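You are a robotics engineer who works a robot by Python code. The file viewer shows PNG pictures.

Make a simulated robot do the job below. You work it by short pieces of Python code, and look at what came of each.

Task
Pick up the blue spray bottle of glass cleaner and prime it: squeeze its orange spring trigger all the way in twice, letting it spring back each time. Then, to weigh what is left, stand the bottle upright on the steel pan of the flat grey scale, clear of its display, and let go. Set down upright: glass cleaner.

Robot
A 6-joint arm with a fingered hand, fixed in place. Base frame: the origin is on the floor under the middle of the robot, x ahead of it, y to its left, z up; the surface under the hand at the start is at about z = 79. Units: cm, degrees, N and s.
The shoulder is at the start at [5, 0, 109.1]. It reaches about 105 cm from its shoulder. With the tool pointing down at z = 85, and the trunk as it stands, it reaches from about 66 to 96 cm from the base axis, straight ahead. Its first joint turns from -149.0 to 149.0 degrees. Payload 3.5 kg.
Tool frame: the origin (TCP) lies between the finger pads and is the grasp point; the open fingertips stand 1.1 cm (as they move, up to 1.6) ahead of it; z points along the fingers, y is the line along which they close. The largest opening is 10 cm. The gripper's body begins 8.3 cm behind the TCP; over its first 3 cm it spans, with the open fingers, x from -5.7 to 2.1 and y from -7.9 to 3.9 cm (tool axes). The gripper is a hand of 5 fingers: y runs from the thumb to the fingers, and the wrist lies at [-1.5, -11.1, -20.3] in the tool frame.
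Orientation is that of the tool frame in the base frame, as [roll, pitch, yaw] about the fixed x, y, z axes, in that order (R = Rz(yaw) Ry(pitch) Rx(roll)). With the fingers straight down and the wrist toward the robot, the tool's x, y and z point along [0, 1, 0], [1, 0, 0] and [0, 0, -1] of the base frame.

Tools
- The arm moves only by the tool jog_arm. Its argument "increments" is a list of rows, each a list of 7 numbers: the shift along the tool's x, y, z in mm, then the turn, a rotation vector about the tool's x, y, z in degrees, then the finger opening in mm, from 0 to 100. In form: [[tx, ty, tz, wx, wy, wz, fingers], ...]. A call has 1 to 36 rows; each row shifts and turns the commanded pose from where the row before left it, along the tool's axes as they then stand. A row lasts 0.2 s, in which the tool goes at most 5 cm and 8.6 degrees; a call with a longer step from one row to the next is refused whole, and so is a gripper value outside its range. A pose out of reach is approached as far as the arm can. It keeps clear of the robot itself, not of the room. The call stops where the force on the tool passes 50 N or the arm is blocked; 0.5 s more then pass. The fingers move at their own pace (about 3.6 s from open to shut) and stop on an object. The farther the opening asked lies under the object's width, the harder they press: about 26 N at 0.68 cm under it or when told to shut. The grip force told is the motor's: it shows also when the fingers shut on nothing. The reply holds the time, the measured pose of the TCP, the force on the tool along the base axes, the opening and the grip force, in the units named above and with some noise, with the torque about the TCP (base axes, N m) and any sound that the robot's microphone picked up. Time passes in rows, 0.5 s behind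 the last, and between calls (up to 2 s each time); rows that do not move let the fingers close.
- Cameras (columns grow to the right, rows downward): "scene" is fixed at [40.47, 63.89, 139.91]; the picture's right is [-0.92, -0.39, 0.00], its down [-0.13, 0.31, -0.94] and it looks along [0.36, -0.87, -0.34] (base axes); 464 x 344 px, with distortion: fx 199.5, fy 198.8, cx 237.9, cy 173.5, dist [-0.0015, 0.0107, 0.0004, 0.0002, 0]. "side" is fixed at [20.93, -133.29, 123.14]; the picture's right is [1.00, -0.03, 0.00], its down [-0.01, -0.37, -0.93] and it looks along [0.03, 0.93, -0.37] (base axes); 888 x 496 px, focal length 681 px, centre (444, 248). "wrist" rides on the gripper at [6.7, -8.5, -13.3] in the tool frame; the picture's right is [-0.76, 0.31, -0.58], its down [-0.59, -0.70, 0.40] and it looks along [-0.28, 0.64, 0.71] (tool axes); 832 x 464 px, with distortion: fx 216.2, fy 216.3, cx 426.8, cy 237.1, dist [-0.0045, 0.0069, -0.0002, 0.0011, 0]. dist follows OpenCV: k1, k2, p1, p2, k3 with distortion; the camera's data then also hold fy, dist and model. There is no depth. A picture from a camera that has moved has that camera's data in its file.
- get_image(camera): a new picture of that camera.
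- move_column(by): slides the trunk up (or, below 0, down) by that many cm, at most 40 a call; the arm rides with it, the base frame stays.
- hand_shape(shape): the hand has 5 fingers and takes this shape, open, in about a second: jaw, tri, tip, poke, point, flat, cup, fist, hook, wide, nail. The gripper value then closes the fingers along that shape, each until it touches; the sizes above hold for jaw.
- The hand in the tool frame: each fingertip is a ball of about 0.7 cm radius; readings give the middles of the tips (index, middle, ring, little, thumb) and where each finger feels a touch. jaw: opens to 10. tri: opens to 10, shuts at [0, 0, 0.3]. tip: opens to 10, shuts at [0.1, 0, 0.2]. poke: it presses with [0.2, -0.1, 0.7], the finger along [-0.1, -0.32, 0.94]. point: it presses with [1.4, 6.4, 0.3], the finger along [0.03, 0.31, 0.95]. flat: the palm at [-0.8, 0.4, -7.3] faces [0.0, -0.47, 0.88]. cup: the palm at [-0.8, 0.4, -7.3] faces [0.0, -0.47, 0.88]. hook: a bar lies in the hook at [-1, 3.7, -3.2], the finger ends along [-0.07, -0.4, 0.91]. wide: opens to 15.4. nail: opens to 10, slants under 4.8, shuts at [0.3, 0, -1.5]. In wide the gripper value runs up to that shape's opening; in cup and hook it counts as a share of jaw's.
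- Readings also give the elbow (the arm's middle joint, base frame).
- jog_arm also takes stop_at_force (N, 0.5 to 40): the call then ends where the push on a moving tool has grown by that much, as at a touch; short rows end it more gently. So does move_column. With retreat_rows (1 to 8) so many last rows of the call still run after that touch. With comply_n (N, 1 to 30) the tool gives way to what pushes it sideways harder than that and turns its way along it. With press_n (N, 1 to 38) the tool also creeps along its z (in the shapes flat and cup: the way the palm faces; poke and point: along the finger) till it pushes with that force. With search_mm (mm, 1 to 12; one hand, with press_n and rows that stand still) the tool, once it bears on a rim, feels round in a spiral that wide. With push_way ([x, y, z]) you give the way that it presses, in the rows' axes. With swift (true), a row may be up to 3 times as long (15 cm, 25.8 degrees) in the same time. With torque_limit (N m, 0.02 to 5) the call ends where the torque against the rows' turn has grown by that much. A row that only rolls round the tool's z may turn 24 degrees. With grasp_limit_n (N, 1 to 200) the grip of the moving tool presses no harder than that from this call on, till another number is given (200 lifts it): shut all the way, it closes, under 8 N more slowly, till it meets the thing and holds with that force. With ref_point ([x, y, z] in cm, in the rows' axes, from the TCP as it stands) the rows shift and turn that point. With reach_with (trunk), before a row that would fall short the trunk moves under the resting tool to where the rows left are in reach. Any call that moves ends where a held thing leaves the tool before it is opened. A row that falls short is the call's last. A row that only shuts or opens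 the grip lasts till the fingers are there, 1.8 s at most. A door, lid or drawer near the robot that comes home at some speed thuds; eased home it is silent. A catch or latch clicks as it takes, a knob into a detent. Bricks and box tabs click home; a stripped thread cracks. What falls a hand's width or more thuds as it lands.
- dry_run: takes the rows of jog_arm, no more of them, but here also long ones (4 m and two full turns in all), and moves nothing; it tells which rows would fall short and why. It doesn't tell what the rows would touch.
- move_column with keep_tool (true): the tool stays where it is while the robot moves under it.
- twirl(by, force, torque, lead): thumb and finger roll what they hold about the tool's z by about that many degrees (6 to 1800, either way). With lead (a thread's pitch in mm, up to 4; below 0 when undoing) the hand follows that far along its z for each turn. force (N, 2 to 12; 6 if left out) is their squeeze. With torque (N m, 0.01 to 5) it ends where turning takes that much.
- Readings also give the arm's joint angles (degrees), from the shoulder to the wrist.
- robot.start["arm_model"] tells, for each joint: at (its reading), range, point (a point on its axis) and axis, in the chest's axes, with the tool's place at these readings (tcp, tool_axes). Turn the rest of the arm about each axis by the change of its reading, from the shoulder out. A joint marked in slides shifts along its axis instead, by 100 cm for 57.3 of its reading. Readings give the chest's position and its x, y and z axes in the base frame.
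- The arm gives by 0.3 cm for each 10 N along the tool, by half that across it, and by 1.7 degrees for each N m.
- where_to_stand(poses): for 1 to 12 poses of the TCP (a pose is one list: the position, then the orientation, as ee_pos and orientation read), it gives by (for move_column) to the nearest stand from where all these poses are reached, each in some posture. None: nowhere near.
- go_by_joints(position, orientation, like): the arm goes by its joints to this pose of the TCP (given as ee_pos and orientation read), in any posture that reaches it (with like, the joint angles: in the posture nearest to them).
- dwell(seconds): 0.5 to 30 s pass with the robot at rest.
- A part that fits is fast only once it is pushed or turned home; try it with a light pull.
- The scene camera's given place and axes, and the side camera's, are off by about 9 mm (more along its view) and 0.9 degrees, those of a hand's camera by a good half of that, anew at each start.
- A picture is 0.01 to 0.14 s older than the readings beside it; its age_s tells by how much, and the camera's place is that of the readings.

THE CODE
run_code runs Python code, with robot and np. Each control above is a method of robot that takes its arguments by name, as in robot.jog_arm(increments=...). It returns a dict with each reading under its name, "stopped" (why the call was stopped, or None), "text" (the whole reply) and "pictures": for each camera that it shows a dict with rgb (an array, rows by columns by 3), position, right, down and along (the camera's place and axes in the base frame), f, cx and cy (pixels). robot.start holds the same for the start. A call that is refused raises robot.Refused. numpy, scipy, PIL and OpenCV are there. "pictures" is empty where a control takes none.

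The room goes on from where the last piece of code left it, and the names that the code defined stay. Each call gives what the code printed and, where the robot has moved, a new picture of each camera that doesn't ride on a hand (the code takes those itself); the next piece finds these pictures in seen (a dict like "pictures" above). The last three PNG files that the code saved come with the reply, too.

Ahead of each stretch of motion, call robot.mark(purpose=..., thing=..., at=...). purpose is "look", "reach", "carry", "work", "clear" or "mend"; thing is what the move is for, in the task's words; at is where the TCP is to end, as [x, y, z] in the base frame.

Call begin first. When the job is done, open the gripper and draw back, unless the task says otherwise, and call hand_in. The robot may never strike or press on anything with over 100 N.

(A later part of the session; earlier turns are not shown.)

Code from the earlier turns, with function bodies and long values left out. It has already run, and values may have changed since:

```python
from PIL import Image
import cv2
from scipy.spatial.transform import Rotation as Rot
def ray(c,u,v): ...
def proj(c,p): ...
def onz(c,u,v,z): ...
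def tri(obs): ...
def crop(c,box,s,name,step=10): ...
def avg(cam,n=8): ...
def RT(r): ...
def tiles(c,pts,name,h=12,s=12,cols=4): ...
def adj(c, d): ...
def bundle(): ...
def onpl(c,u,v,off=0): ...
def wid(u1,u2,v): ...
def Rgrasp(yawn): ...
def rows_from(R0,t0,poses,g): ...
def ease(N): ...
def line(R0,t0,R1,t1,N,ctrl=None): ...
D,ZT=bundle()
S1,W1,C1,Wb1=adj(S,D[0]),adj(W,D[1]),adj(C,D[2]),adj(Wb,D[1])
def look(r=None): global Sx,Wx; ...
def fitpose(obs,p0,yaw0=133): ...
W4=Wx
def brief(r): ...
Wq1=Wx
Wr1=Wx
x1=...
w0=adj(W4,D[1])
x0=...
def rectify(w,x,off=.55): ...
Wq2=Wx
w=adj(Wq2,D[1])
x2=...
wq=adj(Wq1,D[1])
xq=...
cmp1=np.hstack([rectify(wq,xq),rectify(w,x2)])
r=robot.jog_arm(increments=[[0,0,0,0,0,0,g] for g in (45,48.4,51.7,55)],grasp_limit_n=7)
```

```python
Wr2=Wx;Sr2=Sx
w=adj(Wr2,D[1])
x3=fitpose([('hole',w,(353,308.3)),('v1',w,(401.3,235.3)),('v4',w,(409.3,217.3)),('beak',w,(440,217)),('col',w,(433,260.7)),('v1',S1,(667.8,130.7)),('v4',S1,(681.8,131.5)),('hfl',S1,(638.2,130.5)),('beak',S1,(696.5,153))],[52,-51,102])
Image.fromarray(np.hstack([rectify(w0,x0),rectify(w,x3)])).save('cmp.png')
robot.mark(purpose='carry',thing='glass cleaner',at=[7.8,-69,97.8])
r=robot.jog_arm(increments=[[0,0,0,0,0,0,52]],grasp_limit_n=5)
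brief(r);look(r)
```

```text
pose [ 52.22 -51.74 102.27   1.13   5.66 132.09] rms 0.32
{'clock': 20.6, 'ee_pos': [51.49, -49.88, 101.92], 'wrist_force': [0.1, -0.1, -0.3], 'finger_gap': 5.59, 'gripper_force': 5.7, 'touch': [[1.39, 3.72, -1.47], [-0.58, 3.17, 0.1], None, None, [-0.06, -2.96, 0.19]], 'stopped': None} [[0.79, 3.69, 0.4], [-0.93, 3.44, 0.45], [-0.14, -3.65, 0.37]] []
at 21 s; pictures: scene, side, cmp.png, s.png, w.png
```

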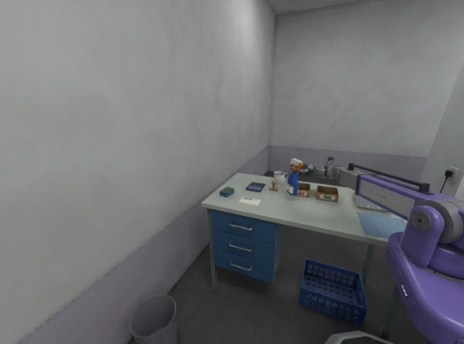

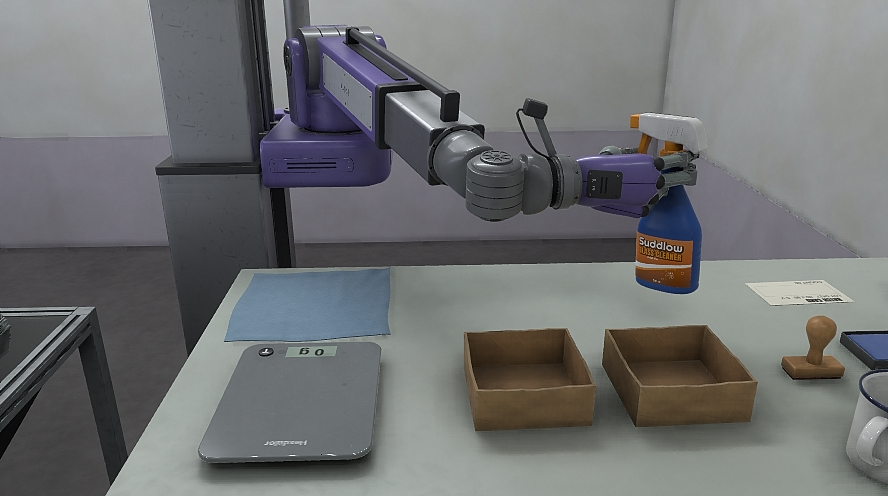

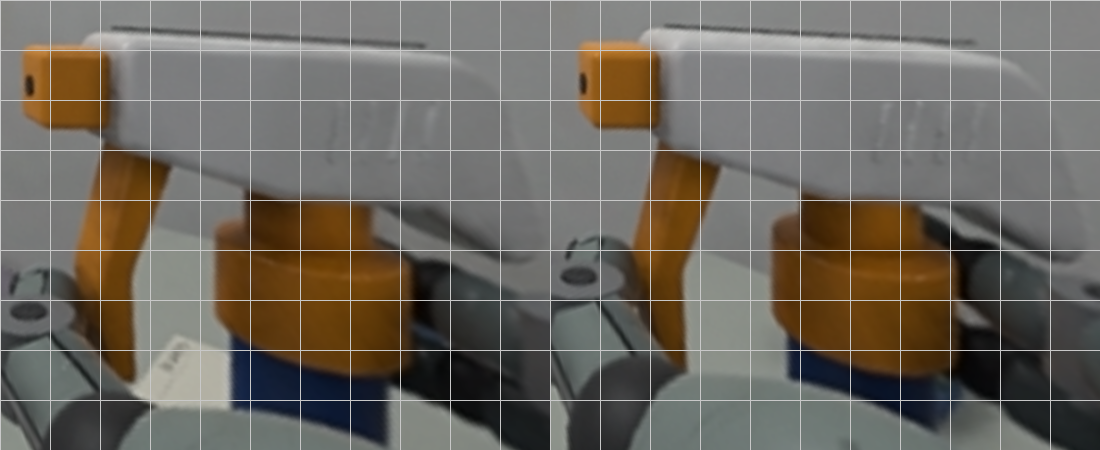

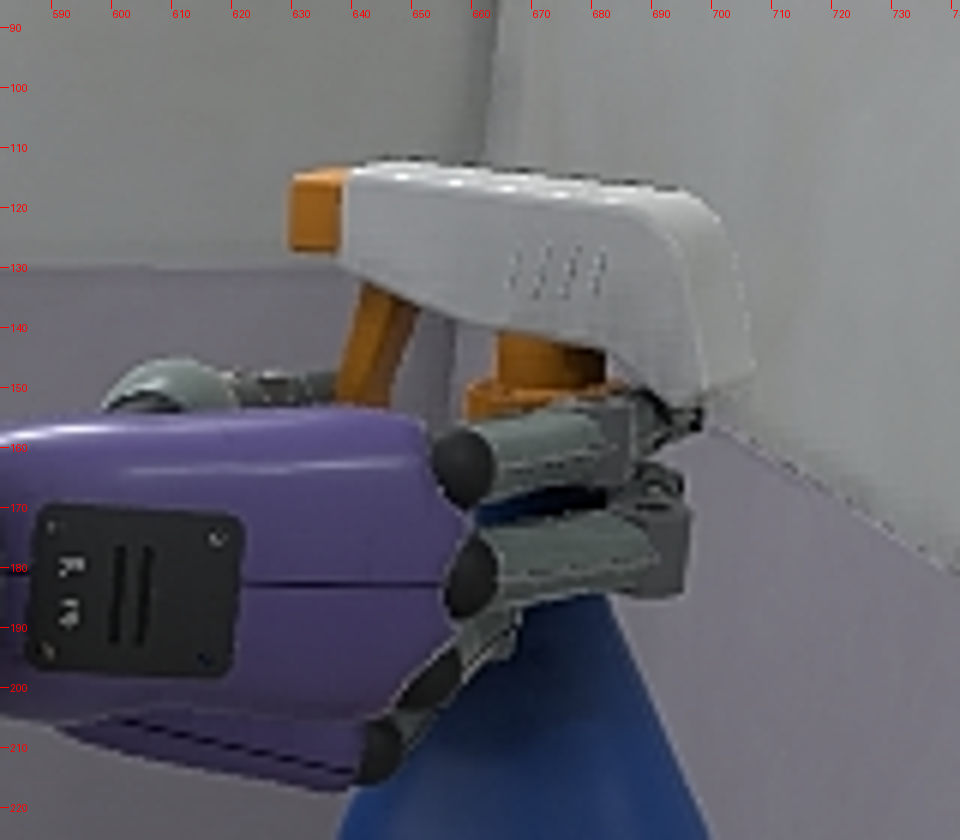

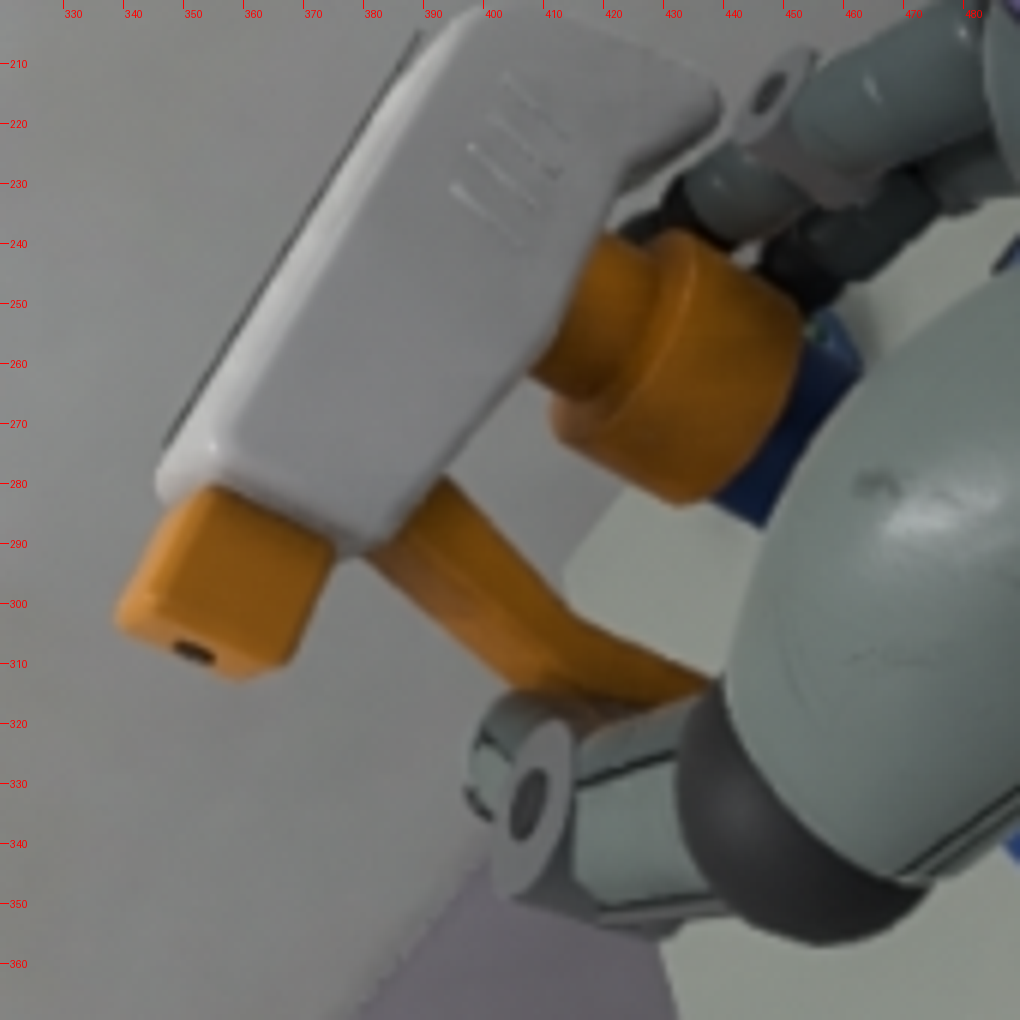

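```python
ZP=np.mean([tri([(S1,265.5,351),(C1,384.3,208)])[0][2],tri([(S1,311,350.5),(C1,372.5,206)])[0][2],tri([(S1,285,442),(C1,367.5,193.6)])[0][2]])
cs=np.array([onz(S1,*uv,81.0) for uv in [(244,343),(381,341),(371,455),(195,458)]]);print(ZP,cs,cs.mean(0))
Rn,tn=RT(r); tn=np.array([51.5,-50.0,101.92])
Rb_=Rot.from_euler('xyz',[0.5,5.0,132.3],degrees=True).as_matrix(); pb=np.array([52.2,-51.68,102.3])
Rrel=Rn.T@Rb_; prel=Rn.T@(pb-tn); H=96.24-ZT
Rb2=Rot.from_euler('z',90,degrees=True).as_matrix(); pb2=np.array([cs[:,0].mean(),-71.0,81.0+H+2.0])
R2=Rb2@Rrel.T; t2=pb2-R2@prel; print(t2,R2)
path=line(Rn,tn,R2,t2,24,ctrl=np.array([17,-51,105.5]))
ring=np.array([[4.5*np.cos(a),2.8*np.sin(a),-H] for a in np.linspace(0,6.28,16)])
def boxd(q,lo,hi): return np.linalg.norm(np.maximum(0,np.maximum(np.array(lo)-q,q-np.array(hi))),axis=1).min()
cl=min(boxd((ring@Rrel.T+prel)@Ri.T+ti,[25.5,-75,79],[55.5,-61.5,84.1]) for Ri,ti in path);print('clearance',cl)
rows=rows_from(Rn,tn,path,52)
d=robot.dry_run(increments=rows+[[-25,0,0,0,0,0,52],[0,0,-100,0,0,0,80]])['text'];print(d)
if cl>2 and d.startswith('every row'):
    robot.mark(purpose='carry',thing='glass cleaner',at=[float(t2[0]),float(t2[1]),float(t2[2]-2)])
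    r=robot.jog_arm(increments=rows+[[0,0,0,0,0,0,52]]*2);print(r['text']);look(r)
```

```text
80.69666620679239 [[ -1.46 -59.03  81.  ]
 [ 15.56 -59.03  81.  ]
 [ 15.94 -80.86  81.  ]
 [ -0.71 -80.83  81.  ]] [  7.33 -69.94  81.  ]
[  7.95 -69.26  99.77] [[-0.01  0.07  1.  ]
 [-0.09 -0.99  0.06]
 [ 1.   -0.09  0.02]]
clearance 2.593070735027638
every row is in reach
fingertips at the last pose, as now bent (base frame): [[-1.4, -73.5, 97.6], [-1.4, -73.1, 95.9], [-7.0, -68.0, 94.9], [-7.9, -68.2, 94.0], [-2.0, -66.1, 97.2]]
clock: 26.7
ee_pos: [7.78, -69.39, 99.75]
orientation: [-78.1, -84.9, -97.9]
wrist_force: [0.6, -0.4, -6.0]
mean force: [0.17, 0.1, -5.1]
ft_torque: [0.09, -0.03, -0.01]
finger_gap: 5.52
gripper_force: 5.3
shape: tri
fingertips: [[0.82, 3.71, 0.28], [-1.03, 3.48, 0.43], [-2.31, -1.87, -5.29], [-3.17, -1.68, -6.16], [-0.14, -3.65, 0.37]]
touch: [[0.8, 3.17, -0.38], [-0.68, 3.12, 0.07], -, -, [-0.11, -3.03, 0.25]]
joint angles: [106.9, 80.7, 0.0, 8.6, 90.4, -73.9, -4.5]
elbow: [-10.17, -50.22, 100.73]
joints allow a turn about the tool's z of: [100.0, -60.0]
trunk travel left (down, up): [-58.6, 12.4]
chest position: [-0.11, -0.13, 108.96]
chest axes: [[1.0, 0.0, 0.0009], [0.0, 1.0, 0.0013], [-0.0009, -0.0013, 1.0]]
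at 27 s; pictures: scene, side, s.png, w.png
```

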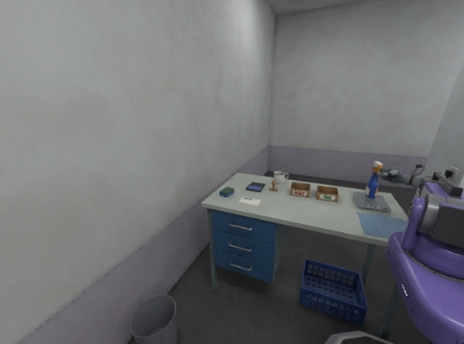

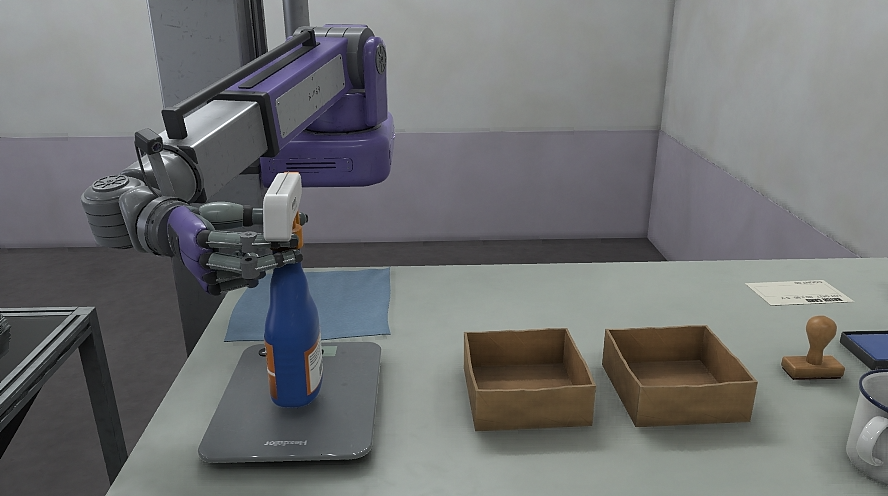

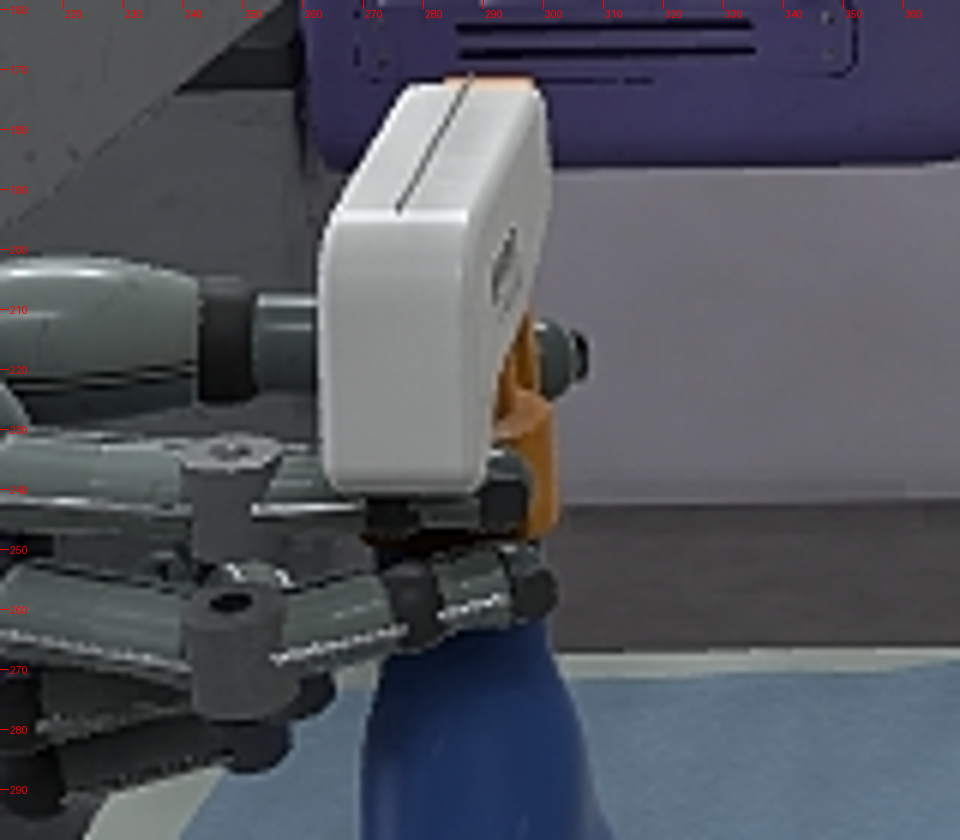

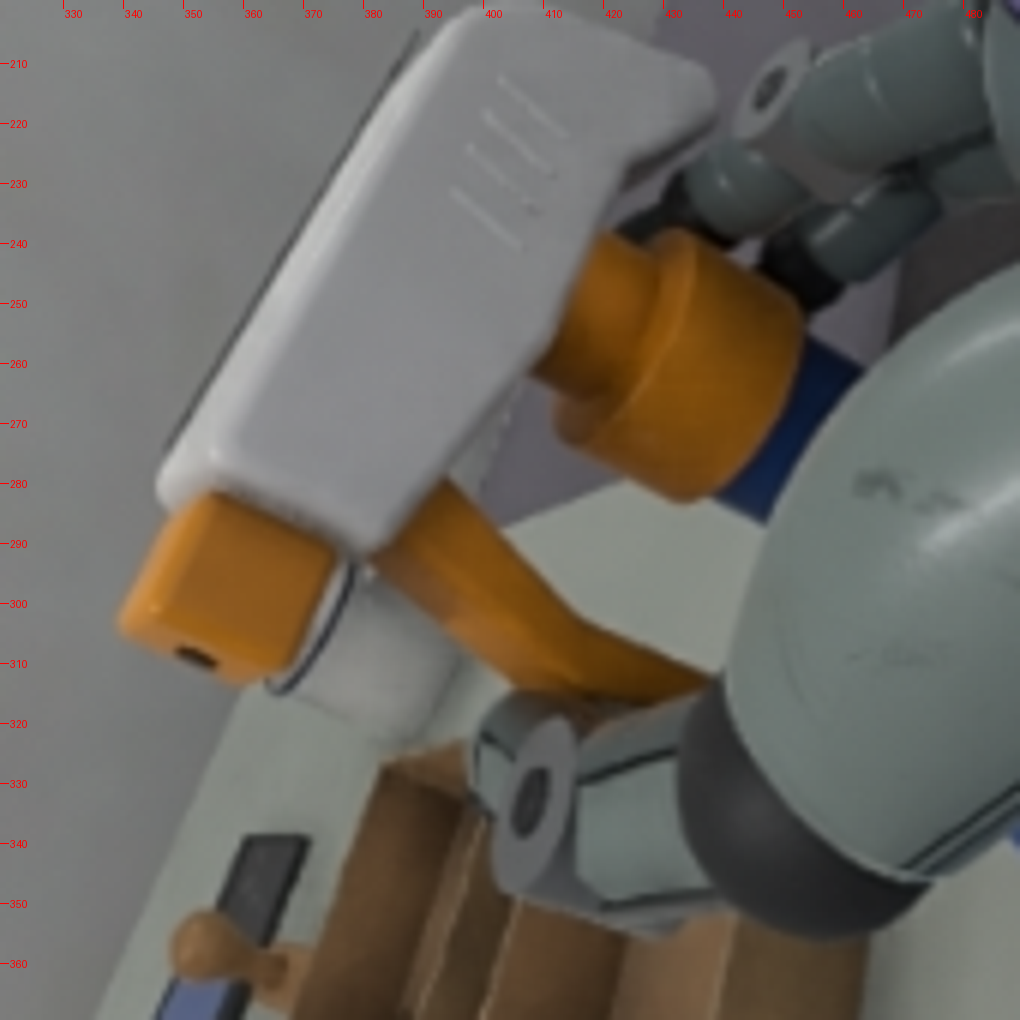

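```python
Rn,tn=RT(r)
print('base rear edge expected',proj(S1,[7.2,-75.3,83]),'centre',proj(S1,[7.2,-71.1,83]))
dn=Rn.T@np.array([0,0,-1.])
robot.mark(purpose='carry',thing='glass cleaner',at=[7.8,-69.4,97.6])
rows=[[*map(float,dn*d),0,0,0,52] for d in [4,4,3,2]+[1.5]*12]
r=robot.jog_arm(increments=rows,stop_at_force=3.5);print(r['text']);look(r)
crop(Sx,(190,300,400,470),5,'s2.png')
```

```text
base rear edge expected [287.95 404.72] centre [295.3  381.82]
clock: 29.4
ee_pos: [7.64, -69.24, 97.89]
orientation: [-77.9, -85.0, -98.1]
wrist_force: [-1.1, 0.1, -2.9]
ft_torque: [0.07, -0.02, 0.0]
finger_gap: 5.75
gripper_force: 5.1
shape: tri
fingertips: [[0.78, 3.7, 0.42], [-0.89, 3.29, 0.24], [-2.31, -1.87, -5.29], [-3.17, -1.68, -6.16], [-0.14, -3.65, 0.37]]
touch: [[1.01, 3.15, -1.12], [-0.57, 3.09, 0.18], -, -, [-0.14, -3.02, 0.15]]
joint angles: [107.0, 79.0, 0.0, 8.7, 90.9, -74.0, -6.3]
elbow: [-10.29, -50.13, 98.98]
joints allow a turn about the tool's z of: [100.0, -50.0]
trunk travel left (down, up): [-58.6, 12.4]
chest position: [-0.11, -0.11, 108.96]
chest axes: [[1.0, 0.0, 0.0009], [0.0, 1.0, 0.0011], [-0.0009, -0.0011, 1.0]]
stopped in row 11: the force on the tool changed by as much as was asked; the commanded pose now lies on the row's line, as far along as the tool got
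at 29 s; pictures: scene, side, s.png, w.png, s2.png
```

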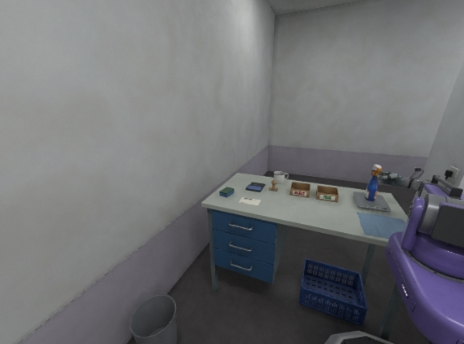

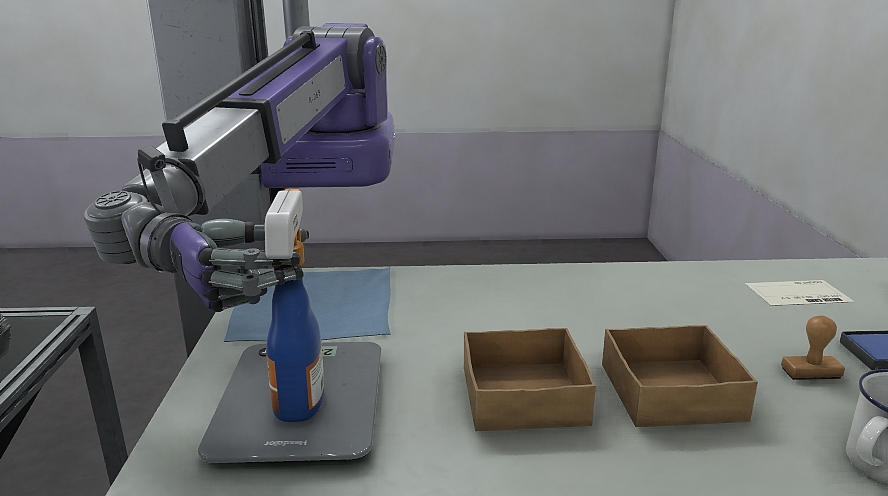

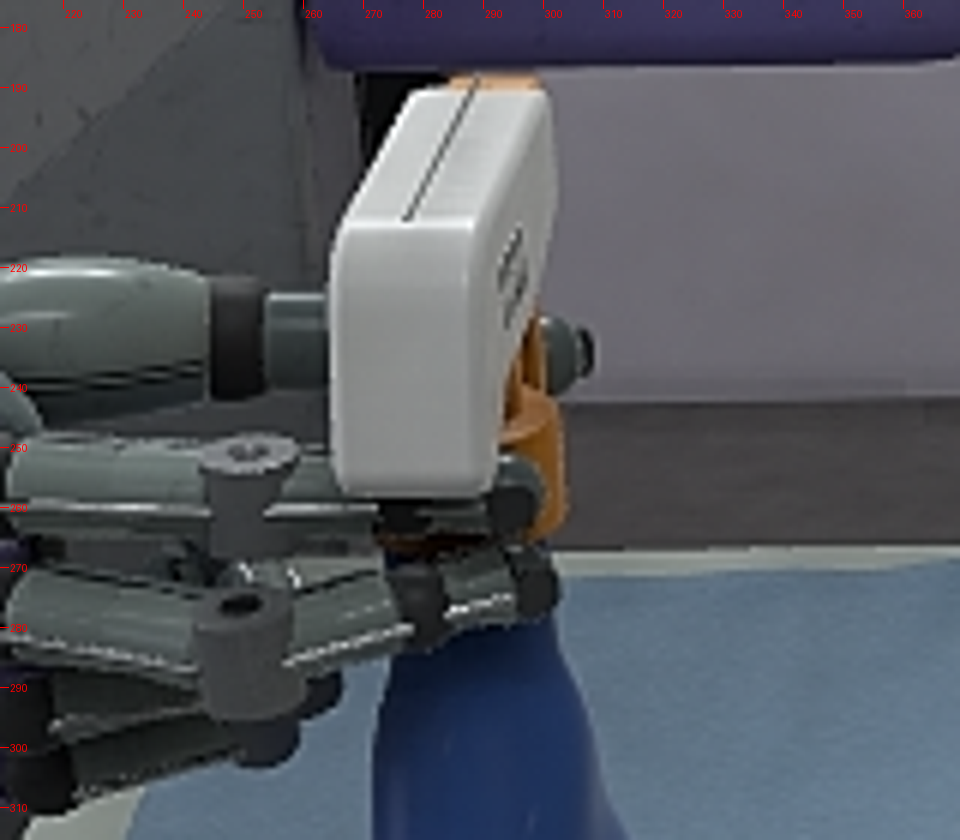

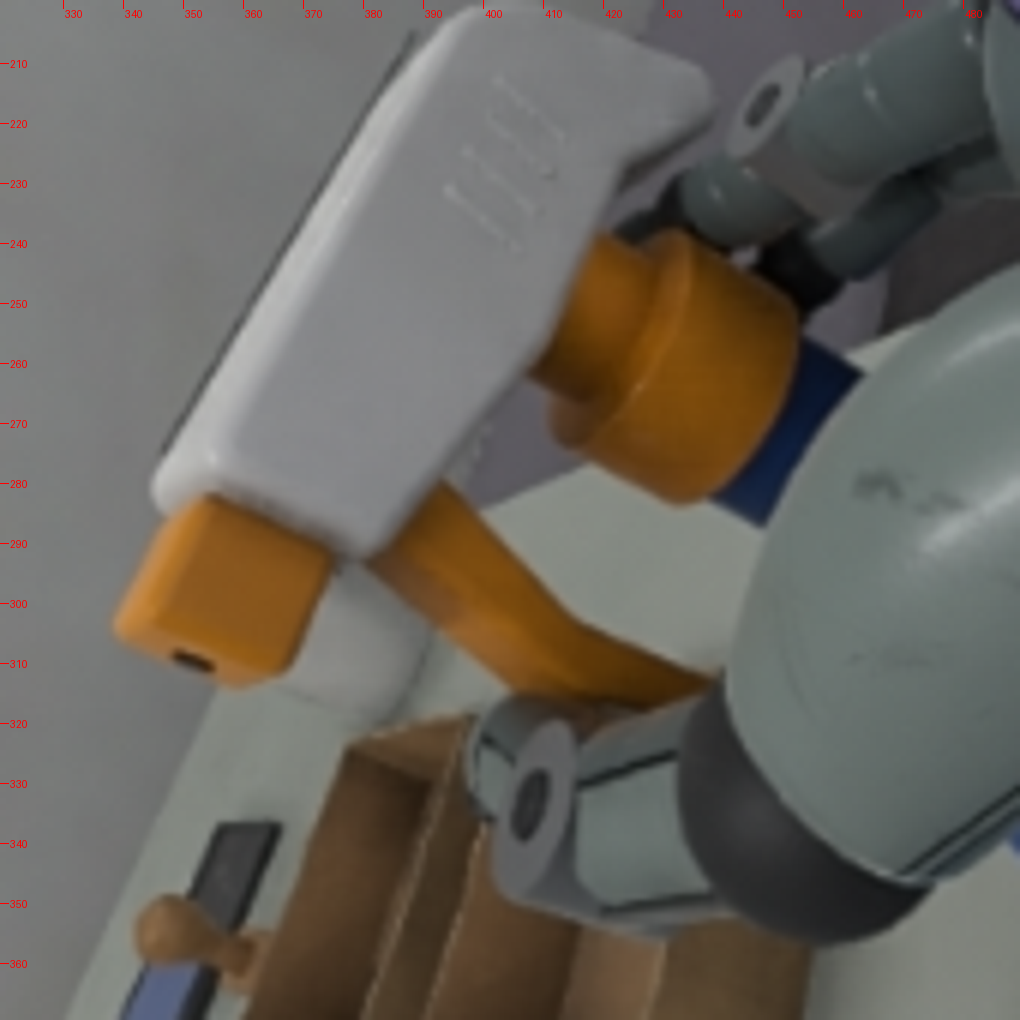

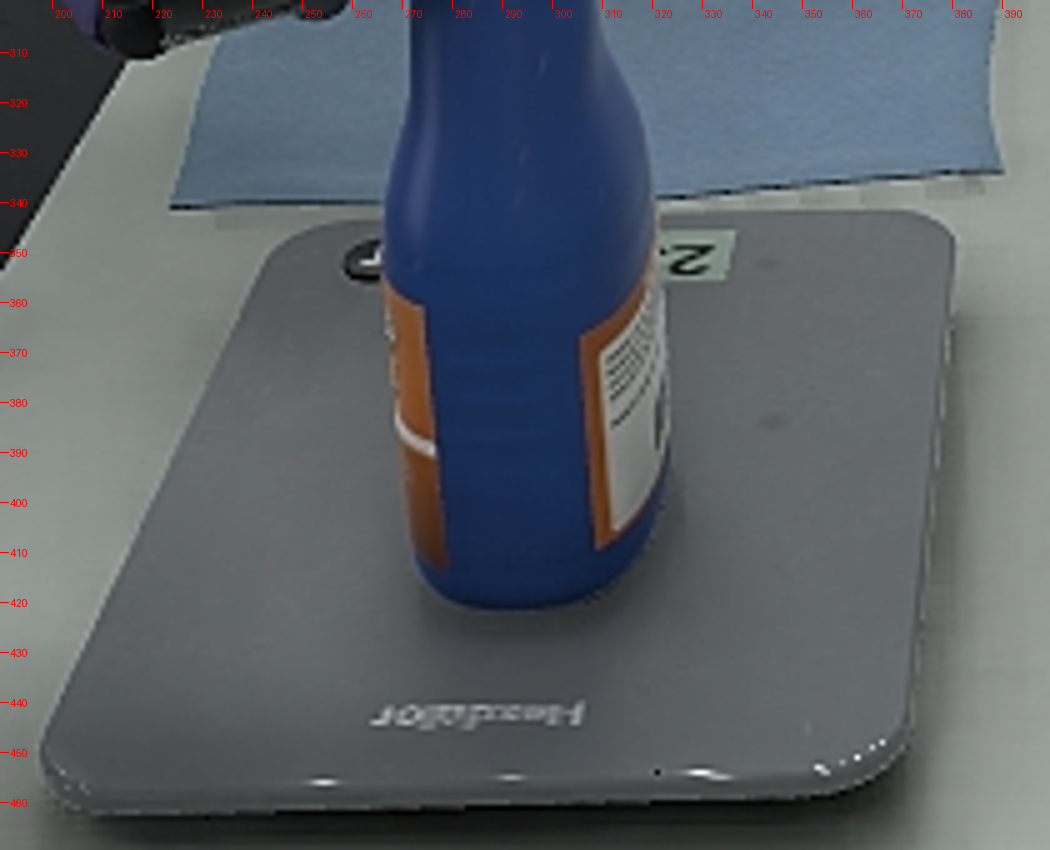

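```python
Rn,tn=RT(r); dn=Rn.T@np.array([0,0,-1.])
robot.mark(purpose='clear',thing='glass cleaner',at=[-4.4,-69.3,99.3])
rows=[[*map(float,dn*d),0,0,0,g] for d,g in [(1.5,52),(1.5,59),(2,64),(1,69),(0,75)]]
r=robot.jog_arm(increments=rows);brief(r)
if not r.get('touch') or not any(r['touch']):
    Rn,tn=RT(r)
    path=line(Rn,tn,Rn,tn+[-12,0,2],9,ctrl=tn+[-8,0,0])
    r=robot.jog_arm(increments=rows_from(Rn,tn,path,[75,75,75,78,83,88,93,97,100]));brief(r)
Sx=avg('side',4);Wx=avg('wrist',4);Cx=avg('scene',8)
crop(Sx,(150,170,420,480),3,'s2.png',step=20);Image.fromarray(Wx['rgb']).save('w.png');crop(Cx,(340,155,410,220),14,'sc.png')
```

```text
{'clock': 31.2, 'ee_pos': [7.81, -69.35, 97.24], 'wrist_force': [-0.5, 0.0, -0.6], 'finger_gap': 7.51, 'gripper_force': 0.0, 'touch': None, 'stopped': None} [[0.88, 4.52, 0.28], [-0.86, 4.46, 0.28], [0.01, -4.67, 0.25]] []
{'clock': 33.5, 'ee_pos': [-4.17, -69.2, 99.26], 'wrist_force': [0.6, 0.2, 0.1], 'finger_gap': 9.93, 'gripper_force': 0.0, 'touch': None, 'stopped': None} [[0.89, 5.54, -0.03], [-1.04, 5.76, 0.34], [0.06, -5.81, 0.36]] []
at 34 s; pictures: scene, side, s2.png, w.png, sc.png
```

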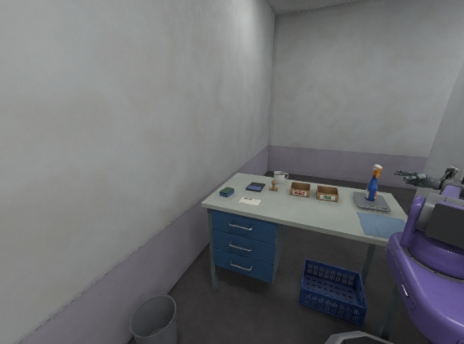

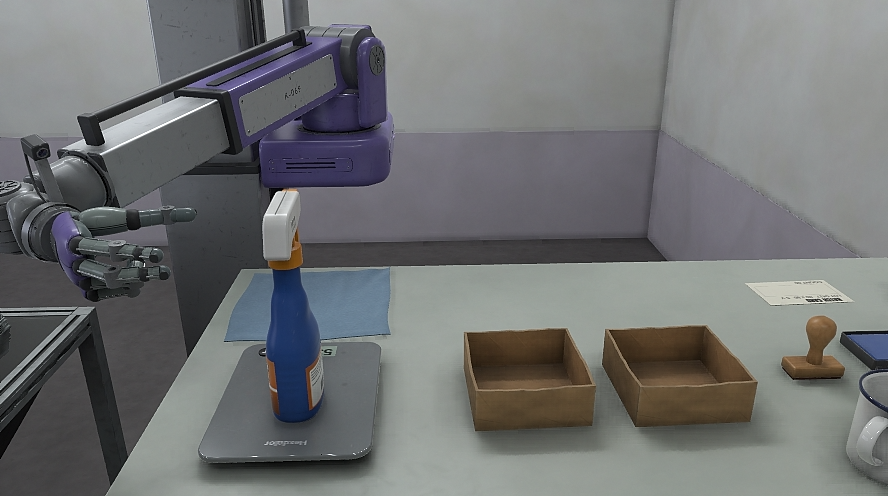

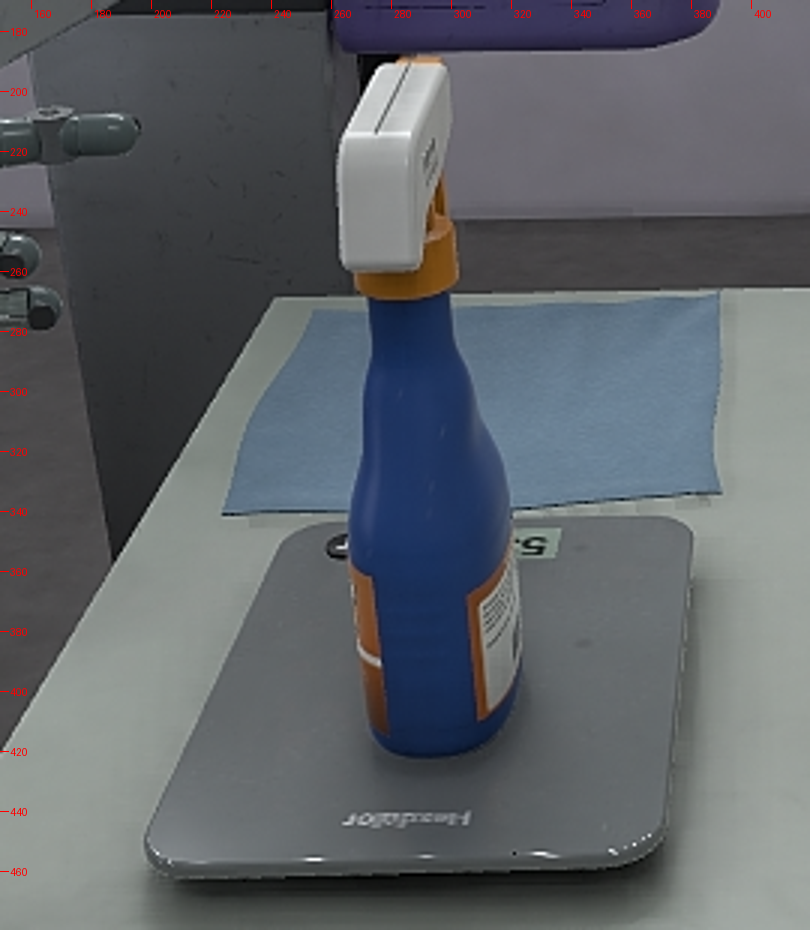

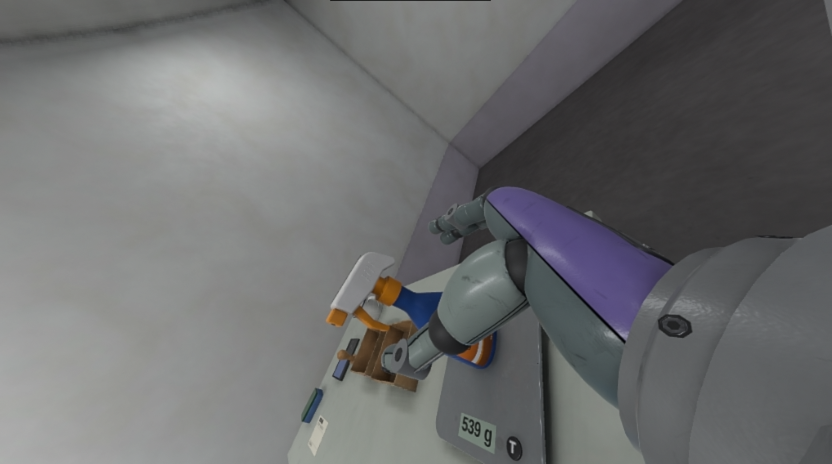

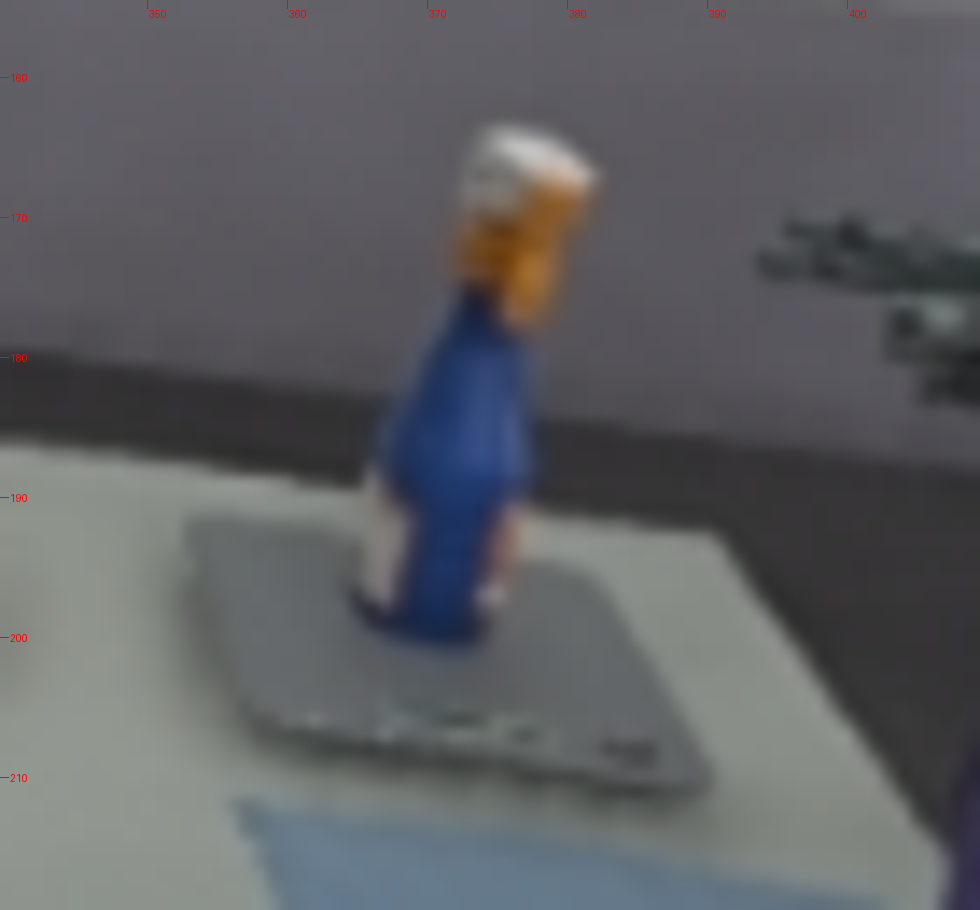

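Request:
hand_in()

```text
Handed in.
```

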